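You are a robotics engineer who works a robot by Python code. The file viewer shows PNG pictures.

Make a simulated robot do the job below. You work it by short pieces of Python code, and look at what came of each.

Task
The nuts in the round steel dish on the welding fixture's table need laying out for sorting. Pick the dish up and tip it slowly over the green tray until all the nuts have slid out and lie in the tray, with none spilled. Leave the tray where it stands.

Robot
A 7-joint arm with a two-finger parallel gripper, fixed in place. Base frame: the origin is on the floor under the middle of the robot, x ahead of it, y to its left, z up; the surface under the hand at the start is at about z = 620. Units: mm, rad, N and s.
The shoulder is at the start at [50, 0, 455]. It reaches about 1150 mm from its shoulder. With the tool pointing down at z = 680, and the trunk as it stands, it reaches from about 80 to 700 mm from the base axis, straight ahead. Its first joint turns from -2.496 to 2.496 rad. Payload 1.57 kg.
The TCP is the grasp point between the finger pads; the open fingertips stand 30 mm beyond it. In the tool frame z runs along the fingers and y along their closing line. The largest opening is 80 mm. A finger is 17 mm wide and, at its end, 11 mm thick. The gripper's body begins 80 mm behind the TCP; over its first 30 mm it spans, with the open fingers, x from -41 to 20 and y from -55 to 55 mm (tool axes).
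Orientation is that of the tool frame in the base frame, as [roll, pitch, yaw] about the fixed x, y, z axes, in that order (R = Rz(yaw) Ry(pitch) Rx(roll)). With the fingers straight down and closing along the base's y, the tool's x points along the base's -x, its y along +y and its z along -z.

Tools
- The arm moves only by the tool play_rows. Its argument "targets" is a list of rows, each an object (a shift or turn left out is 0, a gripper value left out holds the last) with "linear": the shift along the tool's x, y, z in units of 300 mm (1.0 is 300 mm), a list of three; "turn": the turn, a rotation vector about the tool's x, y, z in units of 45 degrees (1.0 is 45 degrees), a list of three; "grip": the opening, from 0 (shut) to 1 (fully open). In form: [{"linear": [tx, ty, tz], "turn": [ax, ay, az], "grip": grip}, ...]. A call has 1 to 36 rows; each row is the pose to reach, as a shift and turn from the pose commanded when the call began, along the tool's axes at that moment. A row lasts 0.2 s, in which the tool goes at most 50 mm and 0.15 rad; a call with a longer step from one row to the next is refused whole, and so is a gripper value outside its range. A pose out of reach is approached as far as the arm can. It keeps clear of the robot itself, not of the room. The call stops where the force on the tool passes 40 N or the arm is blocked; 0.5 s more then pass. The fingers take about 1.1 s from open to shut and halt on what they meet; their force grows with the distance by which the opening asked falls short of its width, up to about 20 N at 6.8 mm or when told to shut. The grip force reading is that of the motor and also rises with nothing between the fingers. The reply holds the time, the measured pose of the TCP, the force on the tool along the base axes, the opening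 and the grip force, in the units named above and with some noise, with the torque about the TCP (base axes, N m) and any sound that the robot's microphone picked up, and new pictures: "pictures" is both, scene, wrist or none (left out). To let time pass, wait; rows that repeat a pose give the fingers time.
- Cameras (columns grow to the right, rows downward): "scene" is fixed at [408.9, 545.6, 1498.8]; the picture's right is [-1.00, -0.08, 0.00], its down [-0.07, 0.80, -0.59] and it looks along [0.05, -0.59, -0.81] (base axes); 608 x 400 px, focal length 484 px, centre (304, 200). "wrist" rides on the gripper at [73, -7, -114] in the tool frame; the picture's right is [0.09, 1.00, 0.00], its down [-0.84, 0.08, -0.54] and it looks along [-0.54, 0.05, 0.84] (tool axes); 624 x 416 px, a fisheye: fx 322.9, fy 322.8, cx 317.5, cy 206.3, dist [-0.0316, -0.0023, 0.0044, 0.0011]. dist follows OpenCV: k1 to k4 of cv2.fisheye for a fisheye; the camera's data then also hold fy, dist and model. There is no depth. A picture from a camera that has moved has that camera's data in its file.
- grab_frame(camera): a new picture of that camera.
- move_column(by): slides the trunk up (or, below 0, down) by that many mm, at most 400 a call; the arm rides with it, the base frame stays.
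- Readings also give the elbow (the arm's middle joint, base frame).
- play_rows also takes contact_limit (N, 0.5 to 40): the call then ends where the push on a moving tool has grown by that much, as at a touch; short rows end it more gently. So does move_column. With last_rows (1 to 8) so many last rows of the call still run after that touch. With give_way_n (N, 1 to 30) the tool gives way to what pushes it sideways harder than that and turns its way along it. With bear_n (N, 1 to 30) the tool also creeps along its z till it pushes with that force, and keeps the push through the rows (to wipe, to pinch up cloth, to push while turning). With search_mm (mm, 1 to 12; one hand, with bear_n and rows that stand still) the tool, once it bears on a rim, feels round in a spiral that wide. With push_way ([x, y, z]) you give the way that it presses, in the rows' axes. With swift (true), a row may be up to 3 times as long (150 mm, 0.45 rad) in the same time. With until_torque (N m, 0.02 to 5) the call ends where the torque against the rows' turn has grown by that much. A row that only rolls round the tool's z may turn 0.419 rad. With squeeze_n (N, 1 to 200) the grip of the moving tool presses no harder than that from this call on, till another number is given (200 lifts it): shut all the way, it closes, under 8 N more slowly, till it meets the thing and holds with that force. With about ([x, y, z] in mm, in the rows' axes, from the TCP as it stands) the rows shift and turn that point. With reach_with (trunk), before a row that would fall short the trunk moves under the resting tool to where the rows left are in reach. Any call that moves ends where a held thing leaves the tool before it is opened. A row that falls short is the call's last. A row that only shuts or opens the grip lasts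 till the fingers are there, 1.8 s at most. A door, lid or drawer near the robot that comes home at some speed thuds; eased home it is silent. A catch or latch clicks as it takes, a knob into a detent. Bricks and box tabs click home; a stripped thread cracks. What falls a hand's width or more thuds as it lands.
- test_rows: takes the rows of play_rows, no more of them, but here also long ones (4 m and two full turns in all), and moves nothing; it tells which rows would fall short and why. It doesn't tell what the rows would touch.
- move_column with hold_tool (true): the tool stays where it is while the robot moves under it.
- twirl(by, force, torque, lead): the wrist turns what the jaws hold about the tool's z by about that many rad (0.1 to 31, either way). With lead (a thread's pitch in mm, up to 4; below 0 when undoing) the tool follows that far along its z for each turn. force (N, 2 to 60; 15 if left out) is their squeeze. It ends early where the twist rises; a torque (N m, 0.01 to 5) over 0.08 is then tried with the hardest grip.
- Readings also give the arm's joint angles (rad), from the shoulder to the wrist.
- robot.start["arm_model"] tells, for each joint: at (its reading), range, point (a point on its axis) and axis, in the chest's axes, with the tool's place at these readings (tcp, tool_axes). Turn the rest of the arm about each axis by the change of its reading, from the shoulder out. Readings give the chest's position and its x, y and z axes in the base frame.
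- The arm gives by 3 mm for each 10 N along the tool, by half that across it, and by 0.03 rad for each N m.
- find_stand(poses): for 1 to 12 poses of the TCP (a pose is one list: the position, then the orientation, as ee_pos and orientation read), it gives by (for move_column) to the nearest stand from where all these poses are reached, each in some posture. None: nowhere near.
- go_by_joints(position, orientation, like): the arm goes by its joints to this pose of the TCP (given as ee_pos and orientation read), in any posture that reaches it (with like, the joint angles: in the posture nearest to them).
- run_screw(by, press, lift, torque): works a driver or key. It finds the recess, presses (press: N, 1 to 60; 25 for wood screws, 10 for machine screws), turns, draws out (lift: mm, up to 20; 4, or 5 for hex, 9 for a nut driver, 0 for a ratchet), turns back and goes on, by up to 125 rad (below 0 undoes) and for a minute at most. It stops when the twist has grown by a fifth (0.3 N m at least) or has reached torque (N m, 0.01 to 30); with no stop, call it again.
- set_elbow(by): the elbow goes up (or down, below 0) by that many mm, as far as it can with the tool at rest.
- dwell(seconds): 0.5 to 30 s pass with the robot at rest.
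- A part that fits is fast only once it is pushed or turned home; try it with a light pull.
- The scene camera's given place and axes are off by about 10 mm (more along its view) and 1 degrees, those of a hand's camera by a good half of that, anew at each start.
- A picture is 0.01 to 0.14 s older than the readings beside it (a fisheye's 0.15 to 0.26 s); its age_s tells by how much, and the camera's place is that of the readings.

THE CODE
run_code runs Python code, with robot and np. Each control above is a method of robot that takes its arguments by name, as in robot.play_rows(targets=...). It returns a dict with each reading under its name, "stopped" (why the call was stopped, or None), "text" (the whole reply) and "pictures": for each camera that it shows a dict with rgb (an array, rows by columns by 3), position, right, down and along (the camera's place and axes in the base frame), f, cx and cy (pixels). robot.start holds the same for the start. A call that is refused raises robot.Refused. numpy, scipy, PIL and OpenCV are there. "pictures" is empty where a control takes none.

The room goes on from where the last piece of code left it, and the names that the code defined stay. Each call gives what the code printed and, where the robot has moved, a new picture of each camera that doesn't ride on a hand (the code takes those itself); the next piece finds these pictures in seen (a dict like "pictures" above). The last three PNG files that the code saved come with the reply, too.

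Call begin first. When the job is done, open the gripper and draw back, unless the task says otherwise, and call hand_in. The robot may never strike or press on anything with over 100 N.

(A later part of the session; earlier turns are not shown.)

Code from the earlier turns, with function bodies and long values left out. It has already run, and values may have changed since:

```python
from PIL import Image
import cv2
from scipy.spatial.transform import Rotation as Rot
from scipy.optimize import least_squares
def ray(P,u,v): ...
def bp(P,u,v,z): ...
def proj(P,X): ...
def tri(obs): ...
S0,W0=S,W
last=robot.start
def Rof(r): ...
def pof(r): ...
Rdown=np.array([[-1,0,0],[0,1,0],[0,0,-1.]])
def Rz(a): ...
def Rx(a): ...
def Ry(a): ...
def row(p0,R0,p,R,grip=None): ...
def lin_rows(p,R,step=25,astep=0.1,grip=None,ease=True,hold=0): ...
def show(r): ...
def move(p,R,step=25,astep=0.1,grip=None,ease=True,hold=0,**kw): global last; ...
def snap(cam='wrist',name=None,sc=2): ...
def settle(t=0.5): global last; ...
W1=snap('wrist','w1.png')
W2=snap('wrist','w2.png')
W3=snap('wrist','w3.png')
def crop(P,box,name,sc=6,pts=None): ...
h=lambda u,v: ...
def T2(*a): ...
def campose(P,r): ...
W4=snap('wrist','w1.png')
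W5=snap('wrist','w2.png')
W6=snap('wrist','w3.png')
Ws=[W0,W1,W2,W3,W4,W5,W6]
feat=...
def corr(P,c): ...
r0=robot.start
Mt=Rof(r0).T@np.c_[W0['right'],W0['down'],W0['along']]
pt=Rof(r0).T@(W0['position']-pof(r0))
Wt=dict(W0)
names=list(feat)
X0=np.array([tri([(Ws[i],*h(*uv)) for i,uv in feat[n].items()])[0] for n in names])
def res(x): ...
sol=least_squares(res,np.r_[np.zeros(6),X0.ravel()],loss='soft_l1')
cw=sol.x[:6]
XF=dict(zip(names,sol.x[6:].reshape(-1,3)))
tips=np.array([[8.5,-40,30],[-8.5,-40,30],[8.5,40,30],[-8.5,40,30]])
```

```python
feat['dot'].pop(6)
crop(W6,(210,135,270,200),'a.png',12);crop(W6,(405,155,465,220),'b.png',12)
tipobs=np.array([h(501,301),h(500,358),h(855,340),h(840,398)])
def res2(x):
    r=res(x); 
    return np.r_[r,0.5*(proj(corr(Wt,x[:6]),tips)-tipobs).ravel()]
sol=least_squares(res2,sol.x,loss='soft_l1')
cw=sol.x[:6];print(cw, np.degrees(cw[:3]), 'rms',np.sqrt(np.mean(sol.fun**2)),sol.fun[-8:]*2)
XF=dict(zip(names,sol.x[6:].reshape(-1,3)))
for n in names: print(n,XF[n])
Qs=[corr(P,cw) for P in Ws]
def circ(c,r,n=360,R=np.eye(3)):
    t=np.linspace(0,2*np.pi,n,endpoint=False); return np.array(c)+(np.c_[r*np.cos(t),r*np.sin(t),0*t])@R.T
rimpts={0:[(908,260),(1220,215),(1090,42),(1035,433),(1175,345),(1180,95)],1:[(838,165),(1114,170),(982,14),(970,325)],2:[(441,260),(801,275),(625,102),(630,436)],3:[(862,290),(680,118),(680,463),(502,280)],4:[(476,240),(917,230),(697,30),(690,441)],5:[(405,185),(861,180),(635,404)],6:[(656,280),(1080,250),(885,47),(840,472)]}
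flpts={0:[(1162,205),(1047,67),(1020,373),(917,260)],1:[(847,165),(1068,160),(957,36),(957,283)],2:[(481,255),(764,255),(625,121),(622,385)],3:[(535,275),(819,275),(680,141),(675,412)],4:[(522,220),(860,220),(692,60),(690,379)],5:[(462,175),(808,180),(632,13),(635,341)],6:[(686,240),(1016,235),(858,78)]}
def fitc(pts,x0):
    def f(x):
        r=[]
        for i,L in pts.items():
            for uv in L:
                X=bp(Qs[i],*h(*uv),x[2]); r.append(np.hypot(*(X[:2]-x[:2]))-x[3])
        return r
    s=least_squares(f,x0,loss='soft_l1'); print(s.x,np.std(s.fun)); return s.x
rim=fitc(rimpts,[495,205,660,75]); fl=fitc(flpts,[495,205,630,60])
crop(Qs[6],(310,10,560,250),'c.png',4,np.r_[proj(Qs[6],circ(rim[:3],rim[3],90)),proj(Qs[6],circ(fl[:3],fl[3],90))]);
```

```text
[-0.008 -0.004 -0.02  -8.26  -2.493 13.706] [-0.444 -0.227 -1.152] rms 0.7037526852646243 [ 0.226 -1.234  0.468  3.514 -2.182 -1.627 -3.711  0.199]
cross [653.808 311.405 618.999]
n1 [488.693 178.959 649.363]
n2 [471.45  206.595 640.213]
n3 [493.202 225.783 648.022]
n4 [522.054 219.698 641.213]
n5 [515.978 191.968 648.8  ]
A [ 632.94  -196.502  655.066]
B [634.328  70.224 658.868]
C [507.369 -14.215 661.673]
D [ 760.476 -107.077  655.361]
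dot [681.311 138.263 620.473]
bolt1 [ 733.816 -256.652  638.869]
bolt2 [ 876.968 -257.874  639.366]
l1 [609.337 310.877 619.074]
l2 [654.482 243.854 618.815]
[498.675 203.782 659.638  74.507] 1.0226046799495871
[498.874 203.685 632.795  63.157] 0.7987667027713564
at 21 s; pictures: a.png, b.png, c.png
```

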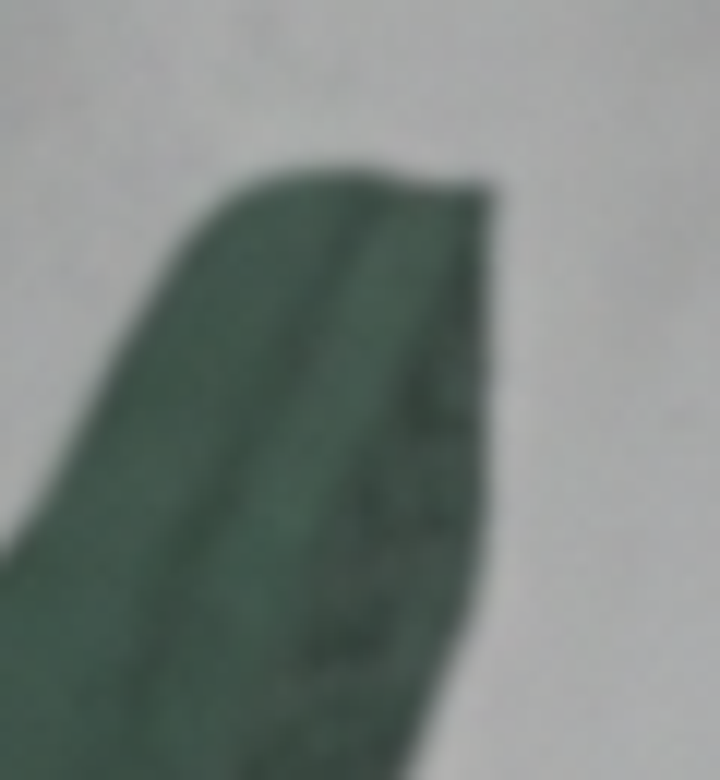

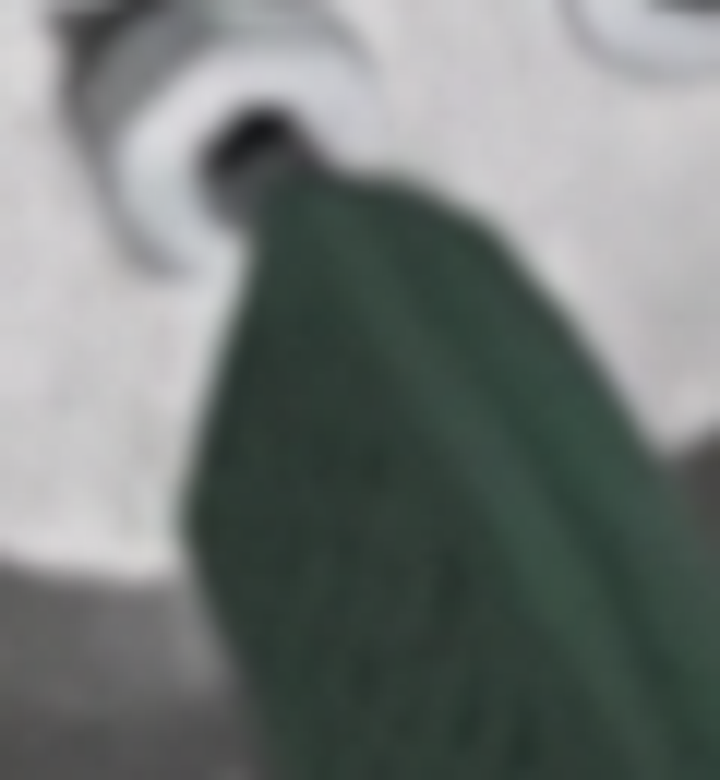

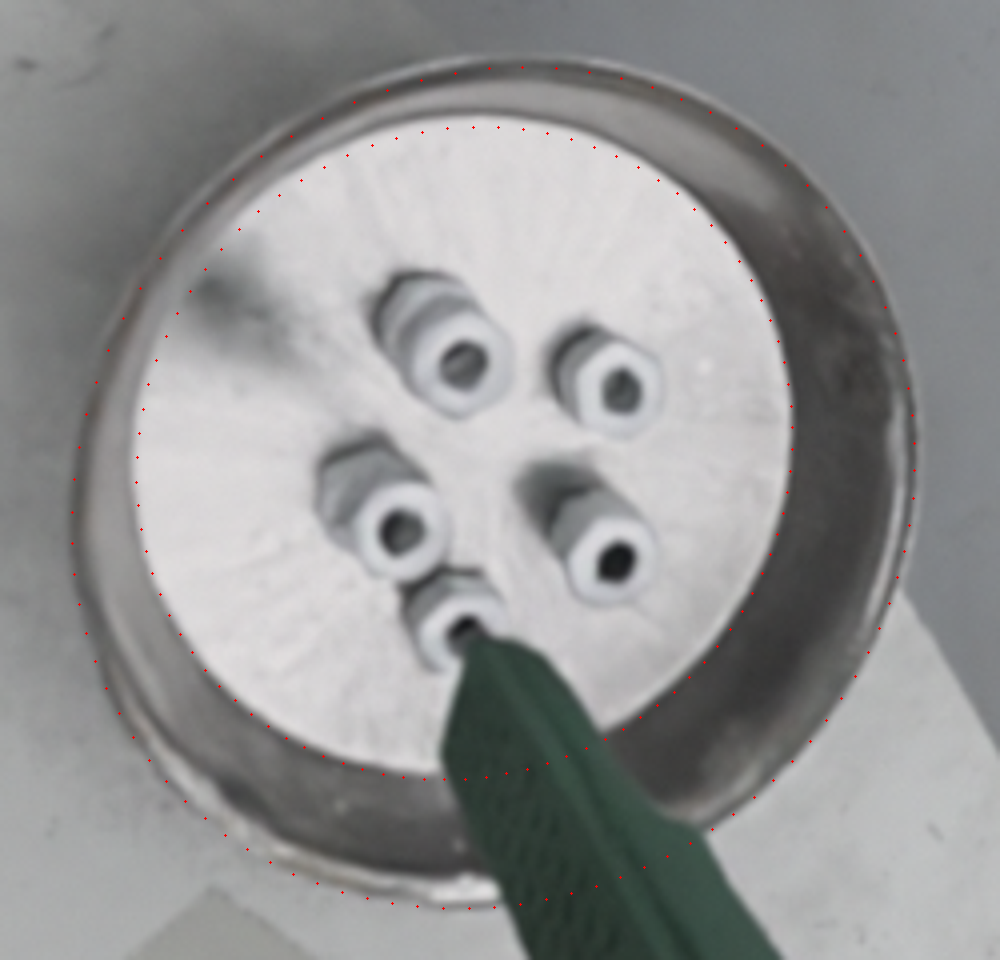

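```python
Rg=Rz(33.6)@Rdown
move([620,170,690],Rg,grip=0.0,hold=2); settle()
move([620,170,662],Rg,step=10); settle()
Wc=snap('wrist','a.png')
move([620,170,642],Rg,step=1.2,ease=False,contact_limit=3)
print(last['text'])
settle(); print(last['text'])
move([620,170,720],Rg,step=20)
def ori(R): return list(Rot.from_matrix(R).as_euler('xyz'))
yd=Rg[:,1]
for th in (0,30,60,90,105,120):
    R=Rg@Rx(th)
    print(th,R[:,2],R[:,1])
```

```text
stop None | p [618.3, 169.7, 691.4] o [3.139, -0.006, -2.555] F [0.2, 0.5, 0.8] T [0.0, 0.0, 0.0] w 0.0 15.1 q [-0.365, 0.202, 0.03, 0.188, -0.063, 0.592, -0.269]
stop None | p [620.9, 170.8, 662.4] o [-3.141, 0.0, -2.552] F [0.3, -0.1, -0.1] T [-0.02, -0.01, 0.01] w 0.0 14.5 q [-0.361, 0.199, 0.03, 0.218, -0.065, 0.553, -0.267]
stop stopped in row 12: the force on the tool changed by as much as was asked; the commanded pose now lies on the row's line, as far along as the tool got | p [619.7, 167.7, 650.4] o [-3.141, 0.0, -2.552] F [1.6, 0.8, 2.0] T [0.03, 0.0, 0.02] w 0.0 14.4 q [-0.356, 0.197, 0.031, 0.232, -0.065, 0.536, -0.269]
clock: 29.0
ee_pos: [619.7, 167.7, 650.4]
orientation: [-3.141, 0.0, -2.552]
ft_force: [1.6, 0.8, 2.0]
torque: [0.03, 0.0, 0.02]
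gripper_width: 0.0
gripper_force: 14.4
joint angles: [-0.356, 0.197, 0.031, 0.232, -0.065, 0.536, -0.269]
elbow: [381.9, 101.5, 958.9]
joints allow a turn about the tool's z of: [3.316, -2.618]
trunk travel left (down, up): [-174.0, 36.0]
chest position: [8.0, -5.7, 540.9]
chest axes: [[0.9999, 0.0002, -0.0151], [-0.0001, 0.9999, 0.0105], [0.0151, -0.0105, 0.9998]]
stopped in row 12: the force on the tool changed by as much as was asked; the commanded pose now lies on the row's line, as far along as the tool got
clock: 29.0
ee_pos: [619.7, 167.7, 650.4]
orientation: [-3.141, 0.0, -2.552]
ft_force: [1.6, 0.8, 2.0]
torque: [0.03, 0.0, 0.02]
gripper_width: 0.0
gripper_force: 14.4
joint angles: [-0.356, 0.197, 0.031, 0.232, -0.065, 0.536, -0.269]
elbow: [381.9, 101.5, 958.9]
joints allow a turn about the tool's z of: [3.316, -2.618]
trunk travel left (down, up): [-174.0, 36.0]
chest position: [8.0, -5.7, 540.9]
chest axes: [[0.9999, 0.0002, -0.0151], [-0.0001, 0.9999, 0.0105], [0.0151, -0.0105, 0.9998]]
stopped in row 12: the force on the tool changed by as much as was asked; the commanded pose now lies on the row's line, as far along as the tool got
clock: 29.5
ee_pos: [619.4, 167.5, 650.4]
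orientation: [3.14, 0.001, -2.556]
ft_force: [1.6, 0.9, 1.8]
mean force: [0.8, 0.45, 1.82]
torque: [0.04, -0.03, 0.01]
gripper_width: 0.0
gripper_force: 14.7
joint angles: [-0.356, 0.197, 0.031, 0.232, -0.065, 0.536, -0.269]
elbow: [381.9, 101.5, 958.9]
trunk travel left (down, up): [-174.0, 36.0]
chest position: [8.0, -5.8, 540.9]
chest axes: [[0.9999, 0.0, -0.015], [0.0002, 0.9999, 0.0106], [0.015, -0.0106, 0.9998]]
stop None | p [621.1, 173.5, 720.3] o [-3.133, -0.003, -2.555] F [0.3, 0.7, 0.2] T [-0.01, 0.01, 0.01] w 0.0 14.9 q [-0.361, 0.213, 0.021, 0.148, -0.058, 0.632, -0.269]
0 [ 0.  0. -1.] [-0.553  0.833  0.   ]
30 [ 0.277 -0.416 -0.866] [-0.479  0.721 -0.5  ]
60 [ 0.479 -0.721 -0.5  ] [-0.277  0.416 -0.866]
90 [ 0.553 -0.833 -0.   ] [-0.  0. -1.]
105 [ 0.535 -0.805  0.259] [ 0.143 -0.216 -0.966]
120 [ 0.479 -0.721  0.5  ] [ 0.277 -0.416 -0.866]
at 32 s; pictures: scene, a.png
```

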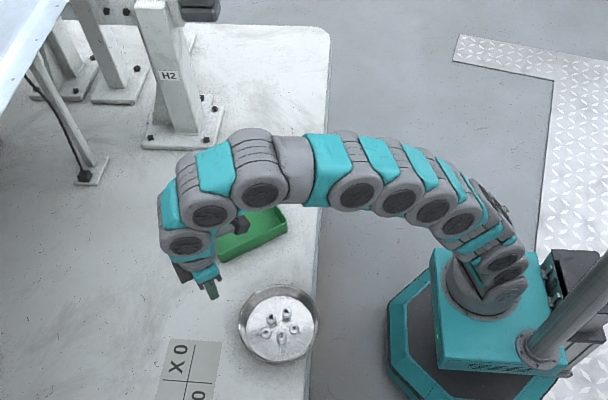

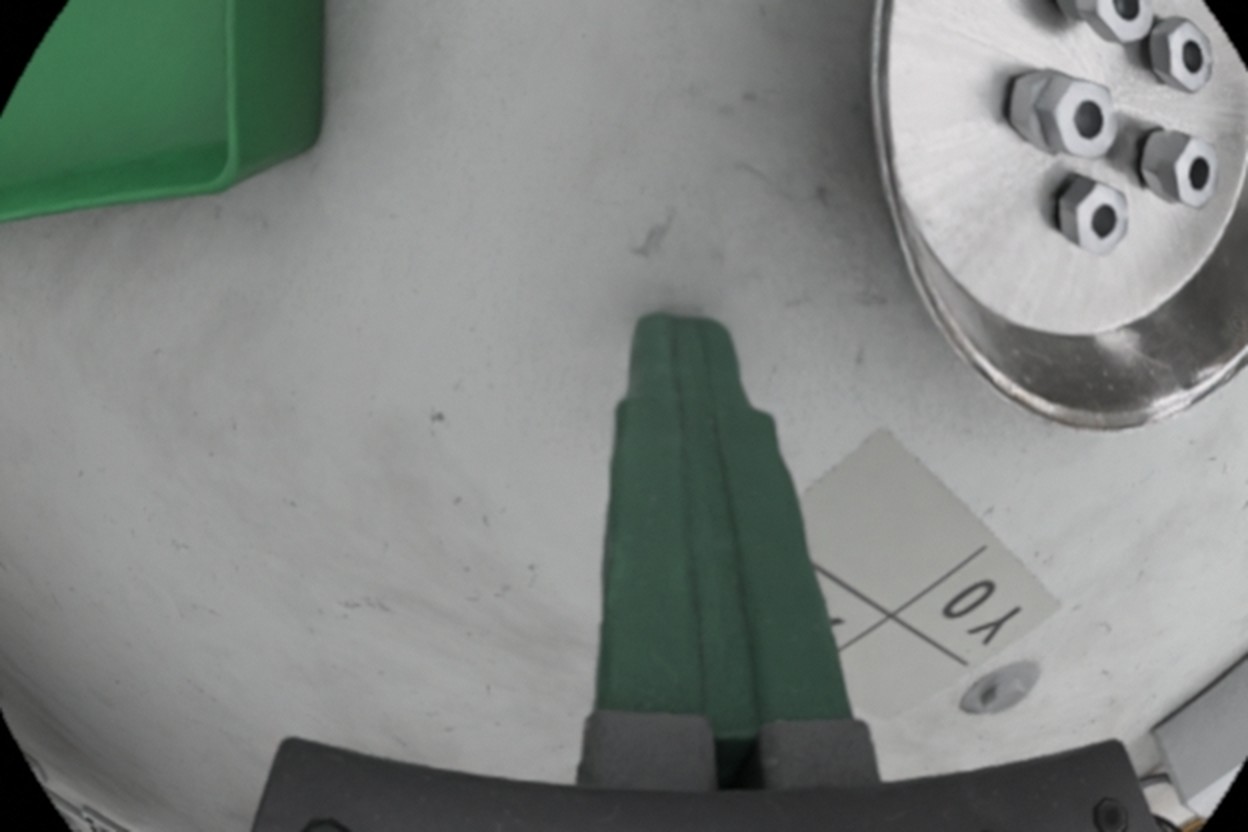

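```python
Wc=corr(Wc,cw)
print('closed tips pred',proj(corr(Wt,cw),np.array([[8.5,0,30],[8.5,-11,30],[8.5,11,30]]))*2)
tc=np.mean([XF[k][:2] for k in 'ABCD'],0); 
la=(XF['C']-XF['A']+XF['B']-XF['D'])[:2]/2; sa=(XF['B']-XF['C']+XF['D']-XF['A'])[:2]/2
print(tc,np.linalg.norm(la),np.linalg.norm(sa),np.degrees(np.arctan2(la[1],la[0]))-90,np.degrees(np.arctan2(sa[1],sa[0])))
yaw=34.5; Rg=Rz(yaw)@Rdown; yd=Rg[:,1]; xd=-Rg[:,0]; up=np.array([0,0,1.])
dc=np.array([498.8,203.7,620.])
lean=22
Rgr=Rg@Rx(-lean)
tip=dc-yd*64.0+up*16.0
pgr=tip-30*Rgr[:,2]
print('grasp',pgr,Rgr[:,2])
lip_t=Rgr.T@(dc+yd*74.5+up*40-pgr); print('lip in tool',lip_t)
def pour_pose(th,s,z):
    R=Rg@Rx(th-lean); L=np.r_[tc,0]+yd*s+up*z
    return L-R@lip_t,R
poses=[(pgr+up*60,Rgr),(pgr,Rgr),(pgr+up*70,Rgr),pour_pose(0,40,725),pour_pose(20,30,700),pour_pose(45,10,675),pour_pose(70,0,655),pour_pose(90,0,650),pour_pose(110,0,650),pour_pose(130,0,650),pour_pose(140,0,650)]
for p,R in poses: print(p)
p0,R0=pof(last),Rof(last)
t=robot.test_rows(targets=[row(p0,R0,p,R) for p,R in poses]); print(t['text'])
print(robot.find_stand(poses=[[float(x) for x in list(p)+ori(R)] for p,R in poses])['text'])
```

```text
closed tips pred [[680.831 314.936]
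 [631.199 309.687]
 [729.604 320.531]]
[633.778 -61.893] 219.46871391462068 154.10742735709354 34.992918622091665 34.3396891423594
grasp [541.415 141.694 663.816] [-0.212  0.309 -0.927]
lip in tool [  0.    137.406  59.631]
[541.415 141.694 723.816]
[541.415 141.694 663.816]
[541.415 141.694 733.816]
[ 695.934 -152.331  728.816]
[ 695.745 -152.055  754.799]
[ 686.557 -138.687  783.579]
[ 660.755 -101.144  797.013]
[631.617 -58.748 799.738]
[602.74  -16.732 789.403]
[577.606  19.838 762.254]
[567.419  34.661 743.327]
would fall short: row 4, 5, 6 (row 4: joint 6 at its end (1 is at the shoulder); short by 265.0 mm and 0.0 rad; another posture of the arm reaches the last pose; with reach_with the robot looks for a place from which the rows are in reach)
by: None
at 32 s; pictures: scene
```

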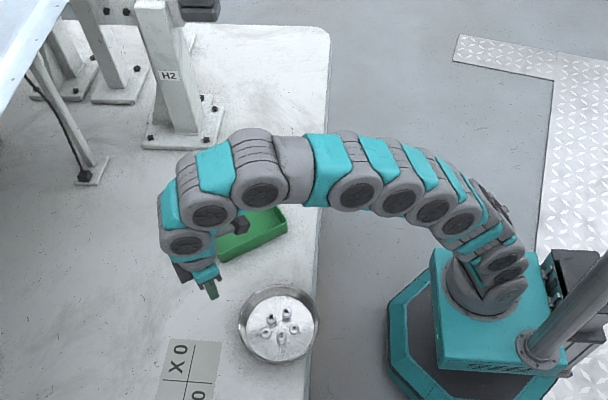

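```python
def pour_pose(th,s,z,yw,sx=0):
    Rg_=Rz(yw)@Rdown
    R=Rg_@Rx(th-lean); L=np.r_[tc,0]+Rg_[:,1]*s-Rg_[:,0]*sx+up*z
    return L-R@lip_t,R
def grasp_pose(yw):
    Rg_=Rz(yw)@Rdown; R=Rg_@Rx(-lean)
    return dc-Rg_[:,1]*64+up*16-30*R[:,2],R
p0,R0=pof(last),Rof(last)
for yw in (20,10,0,-10,-20):
    g,Rr=grasp_pose(yw)
    poses=[(g+up*50,Rr),(g,Rr),(g+up*60,Rr)]+[pour_pose(*a,yw) for a in [(0,60,720),(10,55,705),(20,45,690),(30,35,680),(45,15,670),(70,0,655),(90,0,650),(110,0,650),(130,0,650)]]
    t=robot.test_rows(targets=[row(p0,R0,p,R) for p,R in poses]); print(yw,t['text'])
    print([robot.find_stand(poses=[[float(x) for x in list(p)+ori(R)]]).get('by') for p,R in poses])
```

```text
20 would fall short: row 4, 5, 6, 7, 8 (row 4: joint 6 at its end (1 is at the shoulder); short by 135.0 mm and 0.0 rad; another posture of the arm reaches the last pose; with reach_with the robot looks for a place from which the rows are in reach)
[0.0, 0.0, 0.0, None, None, None, None, 0.0, 0.0, 0.0, 0.0, 0.0]
10 would fall short: row 4, 5, 6, 7 (row 4: joint 6 at its end (1 is at the shoulder); short by 79.0 mm and 0.0 rad; another posture of the arm reaches the last pose; with reach_with the robot looks for a place from which the rows are in reach)
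[0.0, 0.0, 0.0, None, None, None, 0.0, 0.0, 0.0, 0.0, 0.0, 0.0]
0 would fall short: row 4, 5, 6, 7, 12 (row 4: joint 6 at its end (1 is at the shoulder); short by 28.0 mm and 0.0 rad; another posture of the arm reaches the last pose; with reach_with the robot looks for a place from which the rows are in reach)
[0.0, 0.0, 0.0, None, None, None, 0.0, 0.0, 0.0, 0.0, 0.0, 0.0]
-10 would fall short: row 9, 10, 11, 12 (row 9: joint 6 at its end (1 is at the shoulder); short by 20.0 mm and 0.209 rad; another posture of the arm reaches the last pose; with reach_with the robot looks for a place from which the rows are in reach)
[0.0, 0.0, 0.0, 0.0, 0.0, 0.0, 0.0, 0.0, None, 0.0, 0.0, 0.0]
-20 would fall short: row 8, 9, 10, 11, 12 (row 8: joint 6 at its end (1 is at the shoulder); short by 16.0 mm and 0.209 rad; no clear posture reaches the last pose from here; it does with the tool turned by [-0.244, 0.087, 0.0] rad about the base axes; with reach_with the robot looks for a place from which the rows are in reach)
[0.0, 0.0, 0.0, 0.0, 0.0, 0.0, 0.0, None, None, None, None, None]
at 32 s; pictures: scene
```

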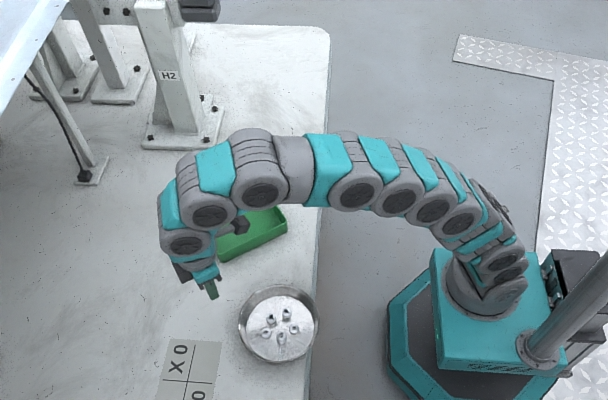

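```python
from scipy.interpolate import PchipInterpolator
last=robot.move_column(by=30); show(last); print(last['trunk travel left (down, up)'])
U=np.r_[Rz(34.6)[:2,1],0]; V=np.r_[Rz(34.6)[:2,0],0]; TC=np.r_[tc,0]
sched=np.array([
[0,-18,45,22,722],
[20,-18,40,18,700],
[40,-11,25,8,680],
[60,4,8,0,665],
[75,18,-4,0,655],
[90,30,-12,0,650],
[105,34.6,-20,0,650],
[118,34.6,-25,0,652],
[130,34.6,-25,0,668]])
SP=PchipInterpolator(sched[:,0],sched[:,1:])
# dish frame: origin at centre of rim, y toward pouring lip, z up ; D_t = its rotation in tool frame
D_t=Rgr.T@Rz(34.5); 
def pp(th,dy=0,dz=0):
    yw,u,v,z=SP(th); Rd=Rz(yw+dy)@Rx(-th); R=Rd@D_t.T
    L=TC+U*u+V*v+up*(z+dz)
    return L-R@lip_t,R
def dishpts(p,R):
    Rd=R@D_t; c=p+R@lip_t-Rd[:,1]*74.5
    return np.concatenate([circ(c-Rd[:,2]*d,r,120,Rd) for d,r in [(0,75),(7,73),(14,71),(21,69),(28,67),(34,67),(40,67),(40,55),(40,40),(40,20)]])
def clear(X):
    u=np.abs((X-TC)@U);v=np.abs((X-TC)@V);z=X[:,2]
    ins=np.minimum(107-u,74-v); out=np.hypot(np.maximum(u-111,0),np.maximum(v-78,0))
    dh=np.where(ins>0,ins,out); d=np.hypot(dh,np.maximum(z-660,0))
    return d.min().round(1),(z.min()-624).round(1)
for th in range(0,131,10):
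    p,R=pp(th); print(th,p,R[:,2],clear(dishpts(p,R)),'wrist',p-R[:,2]*200)
p0,R0=pof(last),Rof(last)
for dy in (0,-7,7):
    g,Rr=grasp_pose(15)
    poses=[(g+up*50,Rr),(g,Rr),(g+up*60,Rr)]+[pp(th,dy) for th in range(0,131,10)]
    print(dy,robot.test_rows(targets=[row(p0,R0,p,R) for p,R in poses])['text'])
```

```text
stop None | p [621.0, 172.2, 749.6] o [-3.133, -0.003, -2.555] F [0.7, 0.2, 0.4] T [0.03, -0.03, 0.0] w 0.0 14.2 q [-0.386, 0.213, 0.035, 0.15, -0.082, 0.63, -0.269]
[-204.0, 6.0]
0 [ 580.062 -154.769  725.816] [ 0.116  0.356 -0.927] (np.float64(22.0), np.float64(58.0)) wrist [ 556.91  -226.023  911.252]
10 [ 580.696 -154.062  740.503] [ 0.064  0.198 -0.978] (np.float64(21.9), np.float64(48.7)) wrist [ 567.847 -193.609  936.133]
20 [ 582.803 -151.326  754.799] [ 0.011  0.033 -0.999] (np.float64(20.4), np.float64(41.0)) wrist [ 580.646 -157.964  954.677]
30 [ 591.192 -149.672  767.697] [-0.038 -0.134 -0.99 ] (np.float64(17.2), np.float64(34.6)) wrist [ 598.721 -122.875  965.751]
40 [ 604.748 -146.963  779.173] [-0.059 -0.303 -0.951] (np.float64(13.6), np.float64(30.2)) wrist [616.541 -86.295 969.384]
50 [ 619.595 -139.669  789.276] [-0.036 -0.468 -0.883] (np.float64(11.5), np.float64(28.2)) wrist [626.793 -46.051 965.865]
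60 [ 634.227 -126.698  796.585] [ 0.043 -0.614 -0.788] (np.float64(12.1), np.float64(27.5)) wrist [625.638  -3.866 954.187]
70 [ 645.02  -108.541  799.811] [ 0.172 -0.723 -0.669] (np.float64(15.8), np.float64(27.2)) wrist [610.614  36.051 933.637]
80 [646.223 -88.121 800.842] [ 0.325 -0.783 -0.53 ] (np.float64(21.9), np.float64(28.2)) wrist [581.226  68.54  906.826]
90 [638.684 -68.466 799.738] [ 0.464 -0.803 -0.375] (np.float64(23.3), np.float64(25.5)) wrist [545.966  92.127 874.66 ]
100 [627.134 -51.621 796.801] [ 0.546 -0.812 -0.208] (np.float64(22.9), np.float64(25.5)) wrist [518.022 110.754 838.383]
110 [615.433 -35.301 789.733] [ 0.567 -0.823 -0.035] (np.float64(22.4), np.float64(25.9)) wrist [501.934 129.226 796.713]
120 [603.584 -18.124 780.814] [ 0.562 -0.815  0.139] (np.float64(22.9), np.float64(28.6)) wrist [491.12  144.901 752.979]
130 [591.66   -0.838 780.254] [ 0.54  -0.783  0.309] (np.float64(32.2), np.float64(43.6)) wrist [483.649 155.731 718.45 ]
0 every row is in reach
-7 every row is in reach
7 every row is in reach
at 33 s; pictures: scene
```

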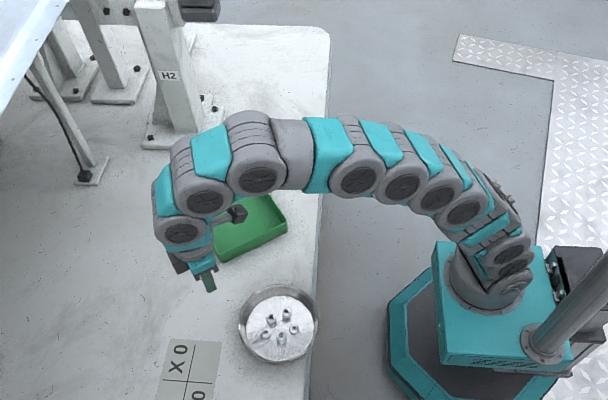

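```python
for z in (700,800,900,1000,1100):
    print(z,bp(S0,*h(435,40),z),bp(S0,*h(365,40),z),bp(S0,*h(325,15),z))
R1=Rz(-50)@Rdown@Ry(-45); print(R1[:,2])
move([600,60,790],R1,astep=0.14,grip=0.3); settle(); W7=corr(snap('wrist','w1.png'),cw)
move([560,-20,790],R1); settle(); W8=corr(snap('wrist','w2.png'),cw)
```

```text
700 [ 754.081 -646.399  700.   ] [ 852.301 -638.149  700.   ] [ 924.246 -694.047  700.   ]
800 [ 710.869 -497.175  800.   ] [ 796.792 -489.958  800.   ] [ 859.731 -538.858  800.   ]
900 [ 667.656 -347.951  900.   ] [ 741.284 -341.767  900.   ] [ 795.216 -383.67   900.   ]
1000 [ 624.444 -198.728 1000.   ] [ 685.776 -193.576 1000.   ] [ 730.701 -228.481 1000.   ]
1100 [ 581.231  -49.504 1100.   ] [ 630.267  -45.385 1100.   ] [ 666.186  -73.292 1100.   ]
[ 0.455 -0.542 -0.707]
stop None | p [601.7, 60.1, 789.6] o [3.141, 0.782, 2.271] F [0.5, 0.1, -0.5] T [0.0, 0.01, 0.04] w 24.0 0.0 q [-0.042, 0.056, -0.363, 0.333, -0.014, 0.408, 1.197]
stop None | p [559.7, -19.0, 789.6] o [-3.14, 0.786, 2.268] F [-1.0, 1.5, 0.5] T [0.01, -0.03, 0.02] w 24.0 0.2 q [-0.044, 0.002, -0.325, 0.417, -0.042, 0.339, 1.089]
at 39 s; pictures: scene, w1.png, w2.png
```

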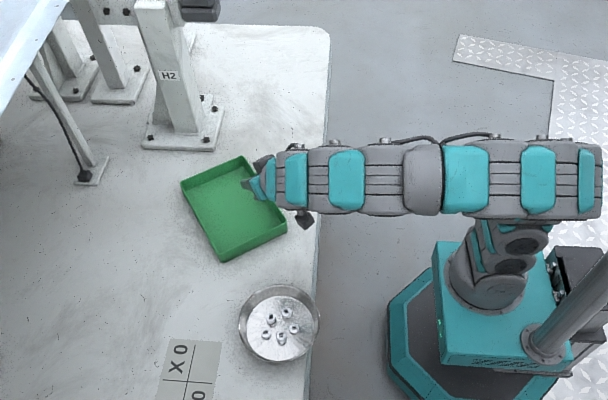

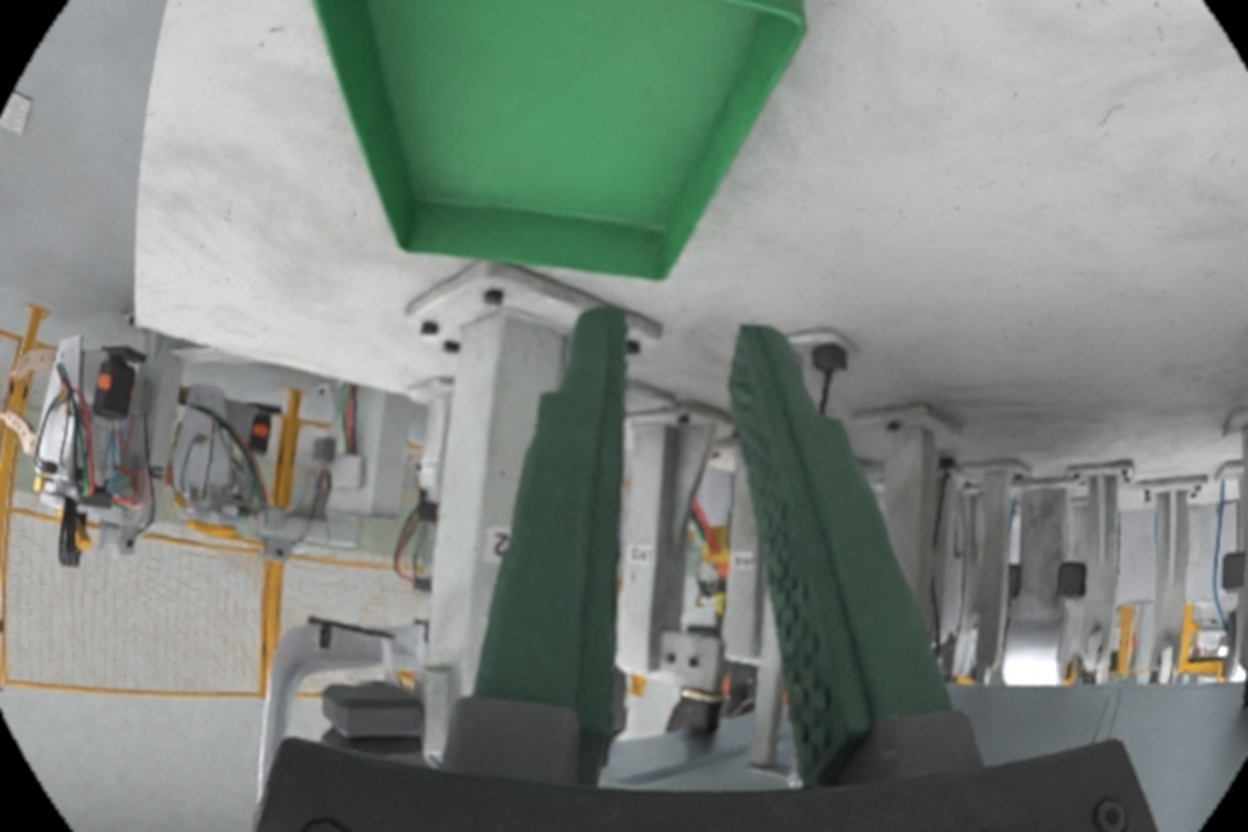

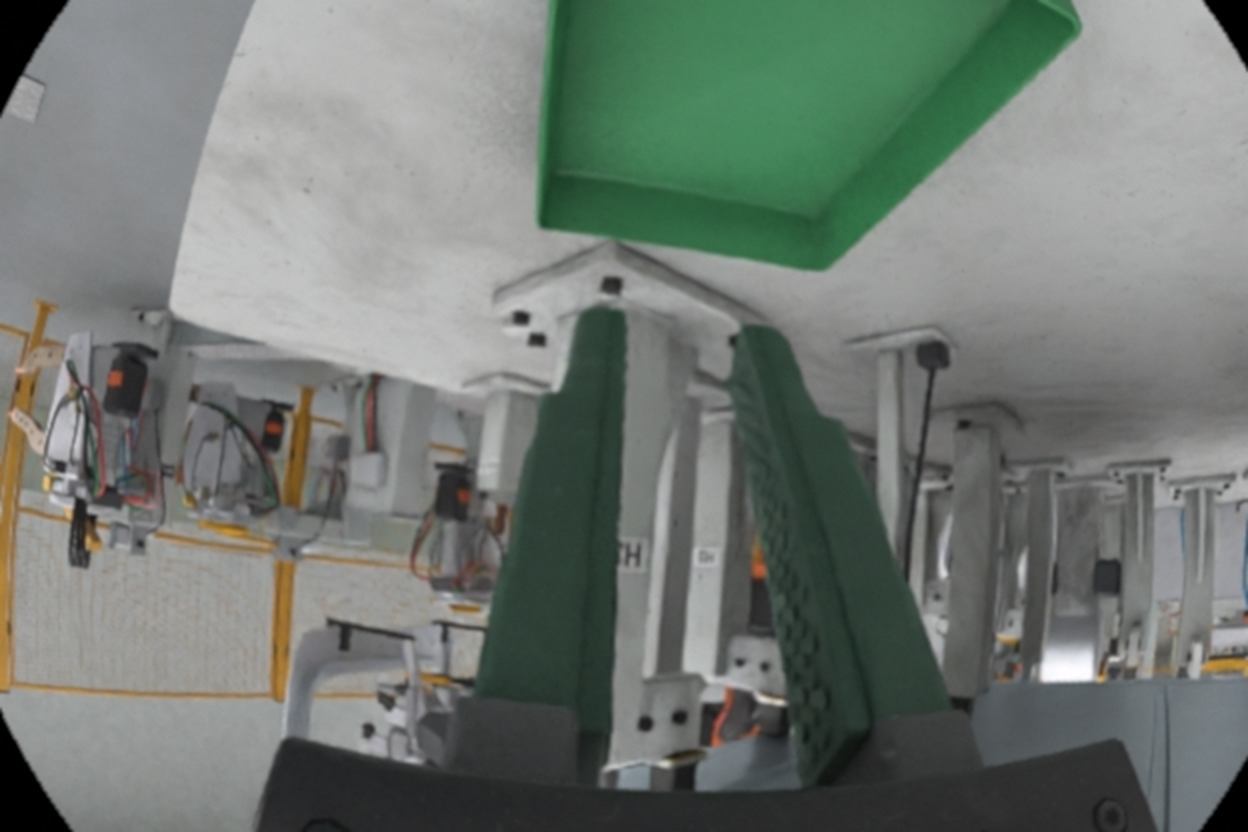

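```python
print(T2((W7,345,705),(S0,432,30)),T2((W7,325,690),(S0,436,30)))
print('D',T2((W7,663,278),(W8,826,268),(Qs[2],188,588),(Qs[6],2,336)))
print('A',T2((W7,403,248),(W8,541,225),(Qs[0],113,447),(Qs[1],187,354)))
print('floor D',T2((W7,665,232),(W8,817,219),(Qs[6],42,302)))
print('floor A',T2((W7,413,200),(W8,556,173),(Qs[0],155,408),(Qs[1],224,335)))
g,Rr=grasp_pose(15)
move([540,100,770],Rr,astep=0.12); 
move(g-Rr[:,2]*45,Rr,step=15); settle(); print(g, last['elbow'])
W9=corr(snap('wrist','w1.png'),cw)
crop(W9,(250,60,624,330),'a.png',3,np.r_[proj(W9,circ(rim[:3],rim[3],90)),proj(W9,circ(fl[:3],fl[3],90))]);
```

```text
(array([ 656.884, -288.945,  949.179]), [array([-3.3, -0.2]), array([-2.4,  0.5])]) (array([ 651.055, -301.869,  942.271]), [array([0.4, 0. ]), array([0.3, 0. ])])
D (array([ 752.353, -101.309,  660.093]), [array([0.9, 0.5]), array([-0.6,  1.4]), array([-1. , -0.4]), array([ 2.4, -0.5])])
A (array([ 628.918, -192.138,  658.699]), [array([1. , 0.6]), array([0.8, 0.6]), array([-0.4, -0.4]), array([-0. , -1.8])])
floor D (array([ 754.749, -106.879,  625.049]), [array([-0.1, -0.6]), array([0.1, 0.6]), array([0. , 0.1])])
floor A (array([ 625.365, -180.398,  632.764]), [array([2.3, 1. ]), array([0.9, 0.5]), array([-1. ,  2.2]), array([-0. , -5.2])])
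stop None | p [538.2, 102.8, 770.1] o [2.755, 0.0, -2.879] F [0.6, -0.1, 0.1] T [-0.02, -0.01, -0.02] w 24.0 0.1 q [-0.417, 0.099, 0.257, 0.253, -0.119, 0.593, -0.04]
stop None | p [522.0, 113.3, 704.4] o [2.755, -0.001, -2.879] F [0.1, -0.1, 0.9] T [0.01, 0.0, 0.02] w 24.0 0.0 q [-0.372, 0.086, 0.267, 0.335, -0.143, 0.504, -0.031]
[518.273 131.025 663.816] [315.8, -46.7, 1014.2]
at 46 s; pictures: scene, w1.png, a.png
```

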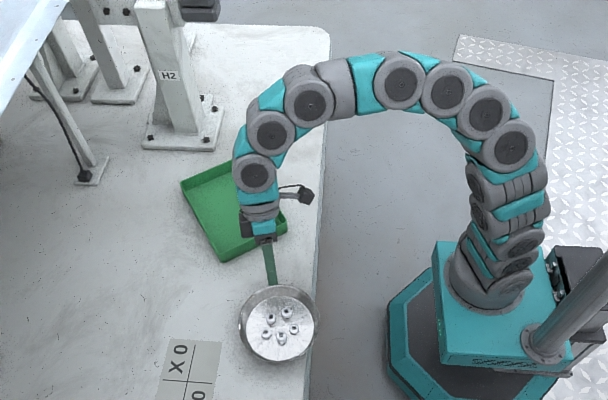

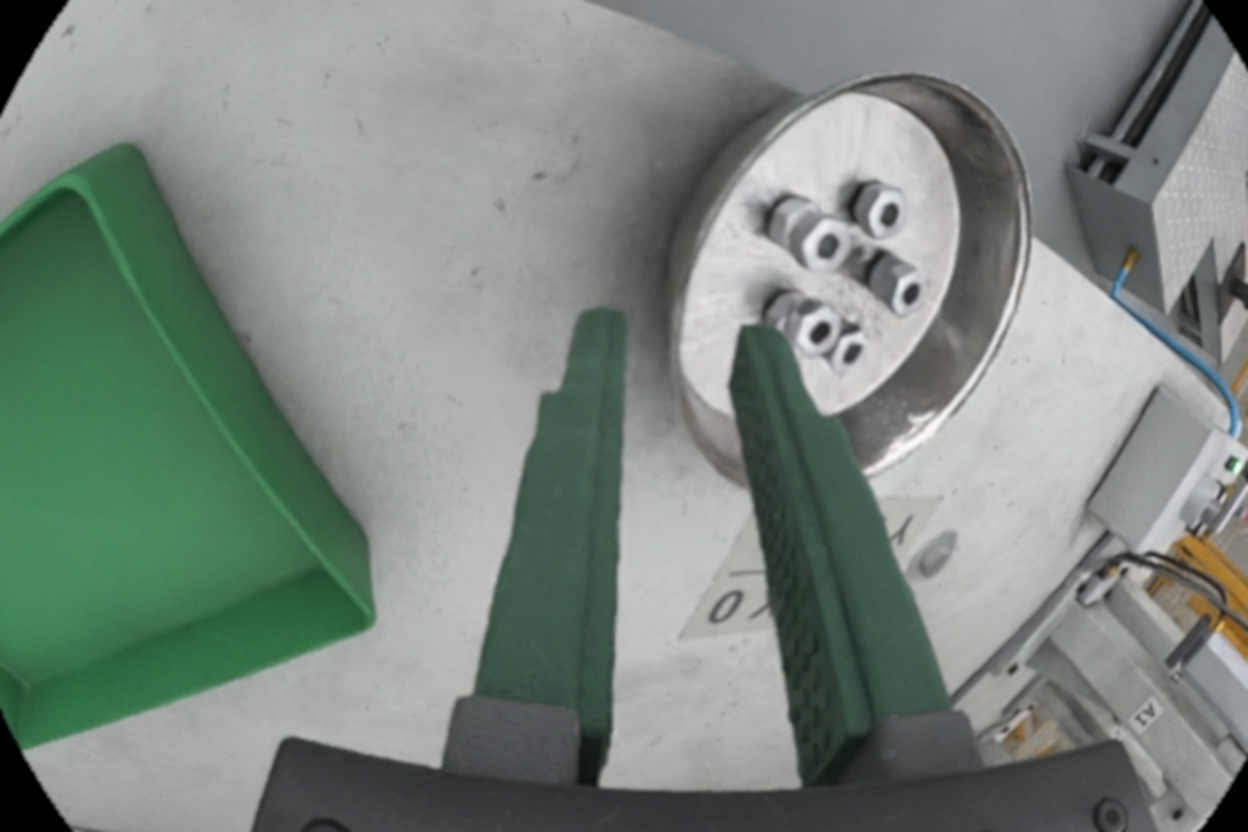

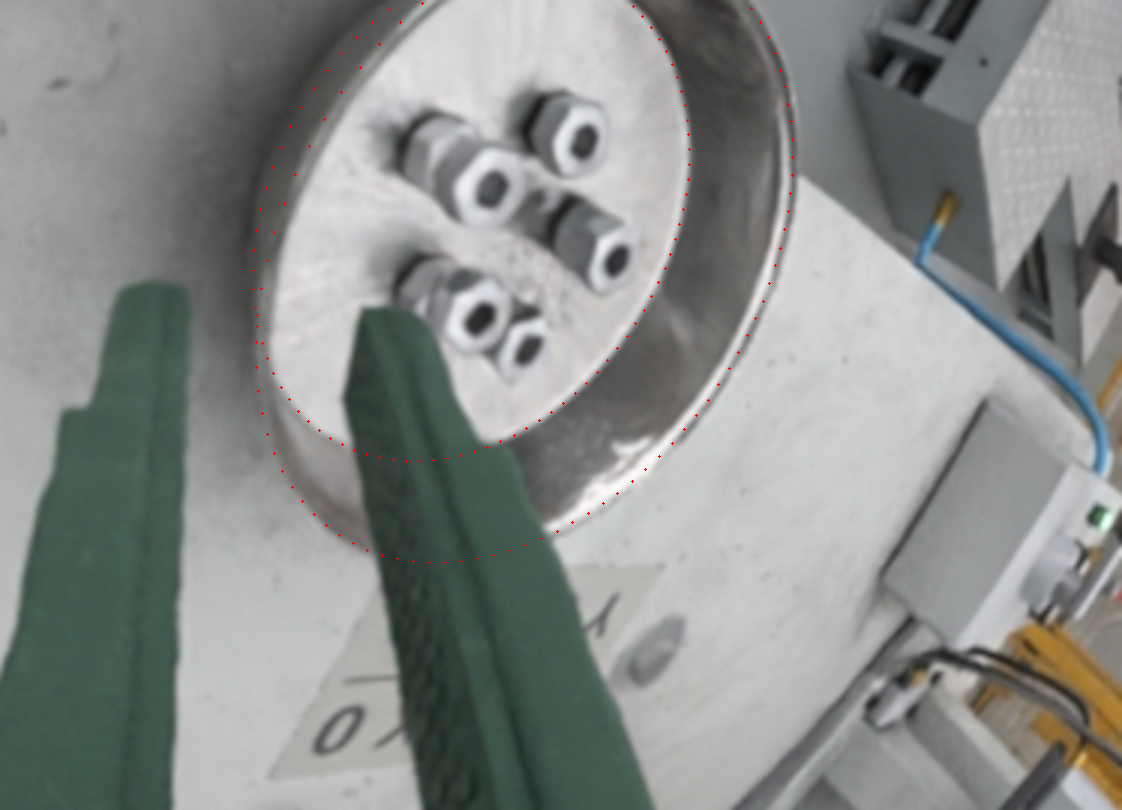

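```python
F0=np.array(settle(1.0)['mean force']); T0=np.array(last['torque']); print(F0,T0)
move(g-Rr[:,2]*15,Rr,step=5,contact_limit=4); settle()
move(g,Rr,step=3,contact_limit=3,hold=1); settle(); show(last); print(g, Rr.T@(pof(last)-g))
W10=corr(snap('wrist','w1.png'),cw)
crop(W10,(250,20,624,300),'a.png',3,np.r_[proj(W10,circ(rim[:3],rim[3],90)),proj(W10,circ(fl[:3],fl[3],90))]);
Sx=snap('scene'); crop(Sx,(220,230,340,380),'b.png',7);
```

```text
[ 0.23  0.13 -0.01] [-0.05 -0.02 -0.02]
stop None | p [521.6, 125.7, 677.0] o [2.761, 0.0, -2.881] F [-0.6, -0.6, 0.4] T [0.01, 0.02, 0.01] w 24.0 0.1 q [-0.367, 0.089, 0.265, 0.36, -0.145, 0.468, -0.024]
stop None | p [517.3, 131.2, 664.9] o [2.761, 0.0, -2.881] F [-0.2, -0.5, -0.3] T [0.0, 0.0, 0.03] w 24.0 0.0 q [-0.361, 0.089, 0.264, 0.374, -0.145, 0.45, -0.021]
stop None | p [517.4, 131.2, 664.8] o [2.761, 0.0, -2.881] F [0.1, 0.3, -0.9] T [-0.01, -0.02, -0.02] w 24.0 0.0 q [-0.361, 0.089, 0.264, 0.374, -0.145, 0.45, -0.021]
[518.273 131.025 663.816] [ 0.798  0.735 -0.765]
at 52 s; pictures: scene, w1.png, a.png, b.png
```

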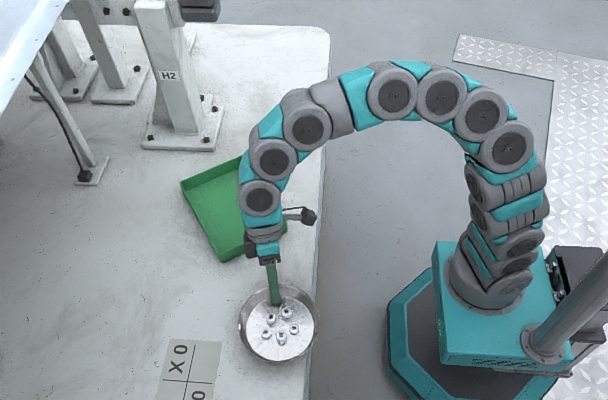

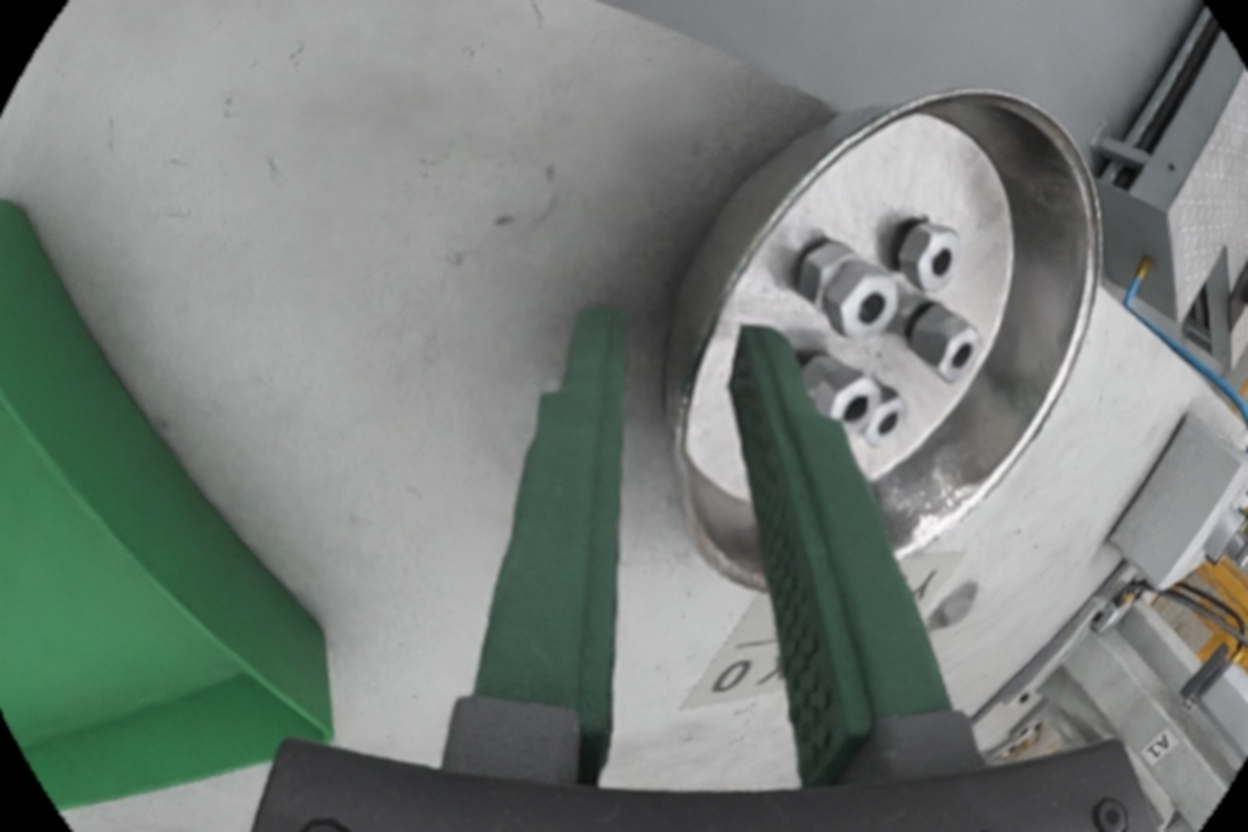

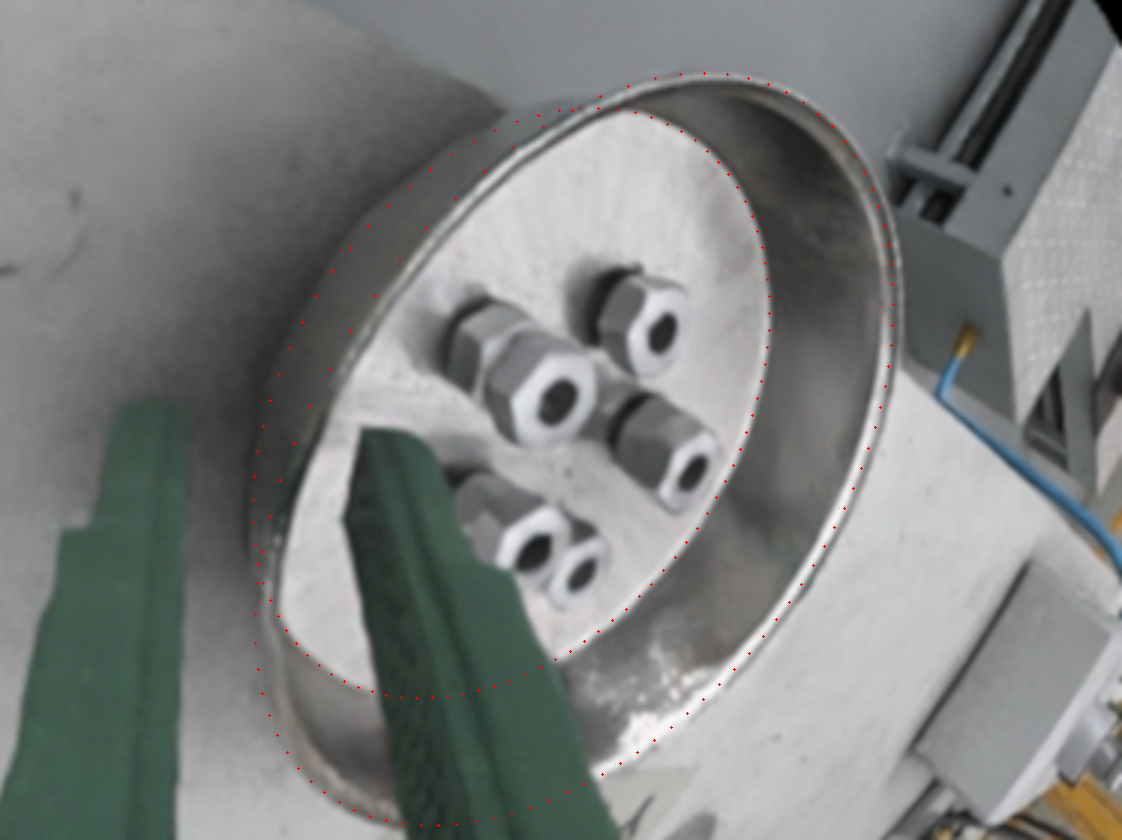

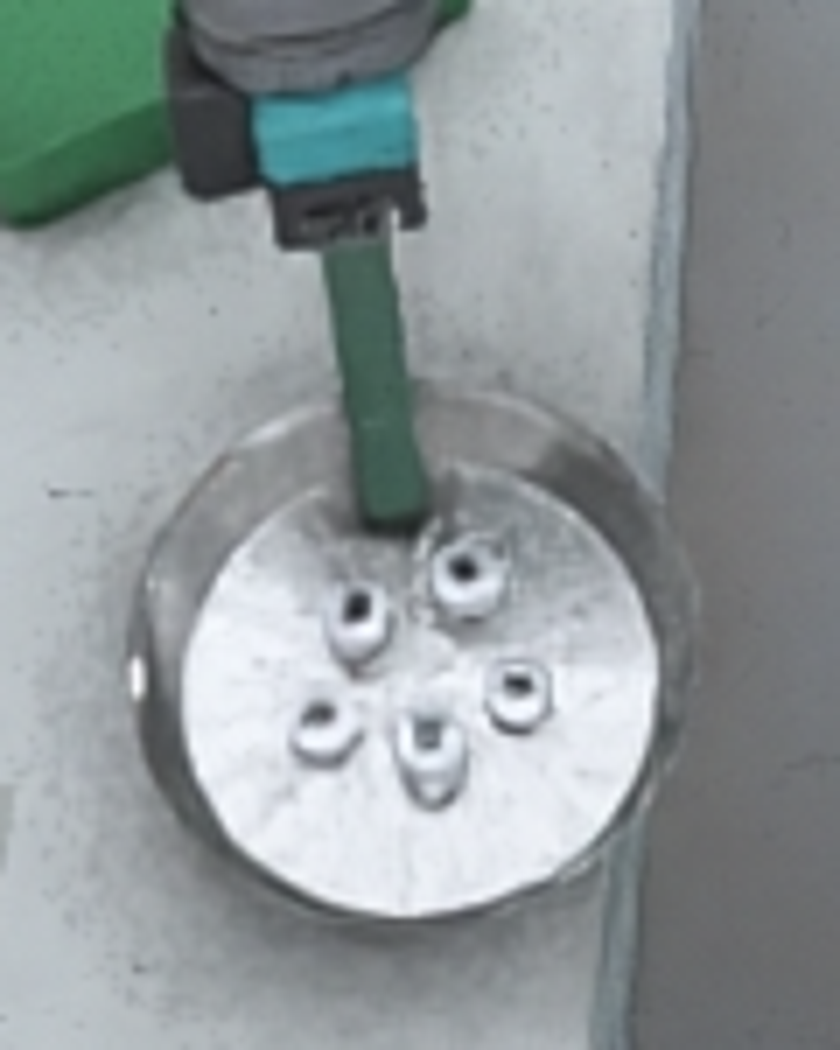

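```python
Rg15=Rz(15)@Rdown
Rr=Rg15@Rx(-19.5)
g=dc-Rg15[:,1]*64.6+up*15.5-30*Rr[:,2]
move(g,Rr,step=1.5,contact_limit=3,hold=1); settle(); print(g,Rr.T@(pof(last)-g))
pre=dict(last)
rows=[{'linear':[0,0,0],'turn':[0,0,0],'grip':float(x)} for x in np.linspace(0.26,0,8)]+[{'linear':[0,0,0],'turn':[0,0,0],'grip':0.0}]*3
last=robot.play_rows(targets=rows); print(last['text'])
settle(1.0); show(last); print(last['mean force'])
W11=corr(snap('wrist','w1.png'),cw)
crop(W11,(250,20,624,300),'a.png',3,np.r_[proj(W11,circ(rim[:3],rim[3],90)),proj(W11,circ(fl[:3],fl[3],90))]);
```

```text
stop None | p [519.3, 129.1, 663.9] o [2.794, 0.005, -2.883] F [-0.4, -0.2, 0.6] T [-0.02, -0.03, 0.02] w 24.0 0.1 q [-0.361, 0.089, 0.248, 0.374, -0.147, 0.449, -0.009]
[518.112 131.628 663.779] [-0.494 -2.585 -0.937]
clock: 55.9
ee_pos: [519.6, 130.5, 665.7]
orientation: [2.796, 0.005, -2.876]
ft_force: [0.8, 2.2, 3.6]
mean force: [0.07, 1.02, 1.04]
torque: [0.02, 0.02, -0.07]
gripper_width: 2.5
gripper_force: 19.9
joint angles: [-0.363, 0.089, 0.246, 0.374, -0.145, 0.45, -0.012]
elbow: [320.0, -29.2, 1000.9]
joints allow a turn about the tool's z of: [3.491, -3.142]
trunk travel left (down, up): [-204.0, 6.0]
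chest position: [8.0, -5.9, 570.8]
chest axes: [[0.9999, 0.0, -0.0141], [0.0001, 0.9999, 0.0115], [0.0141, -0.0115, 0.9998]]
stop None | p [519.6, 130.5, 665.7] o [2.796, 0.005, -2.876] F [1.2, 1.8, 4.3] T [0.05, 0.05, -0.07] w 2.5 19.5 q [-0.363, 0.089, 0.246, 0.374, -0.145, 0.45, -0.012]
[0.29, 2.11, 3.37]
at 57 s; pictures: scene, w1.png, a.png
```

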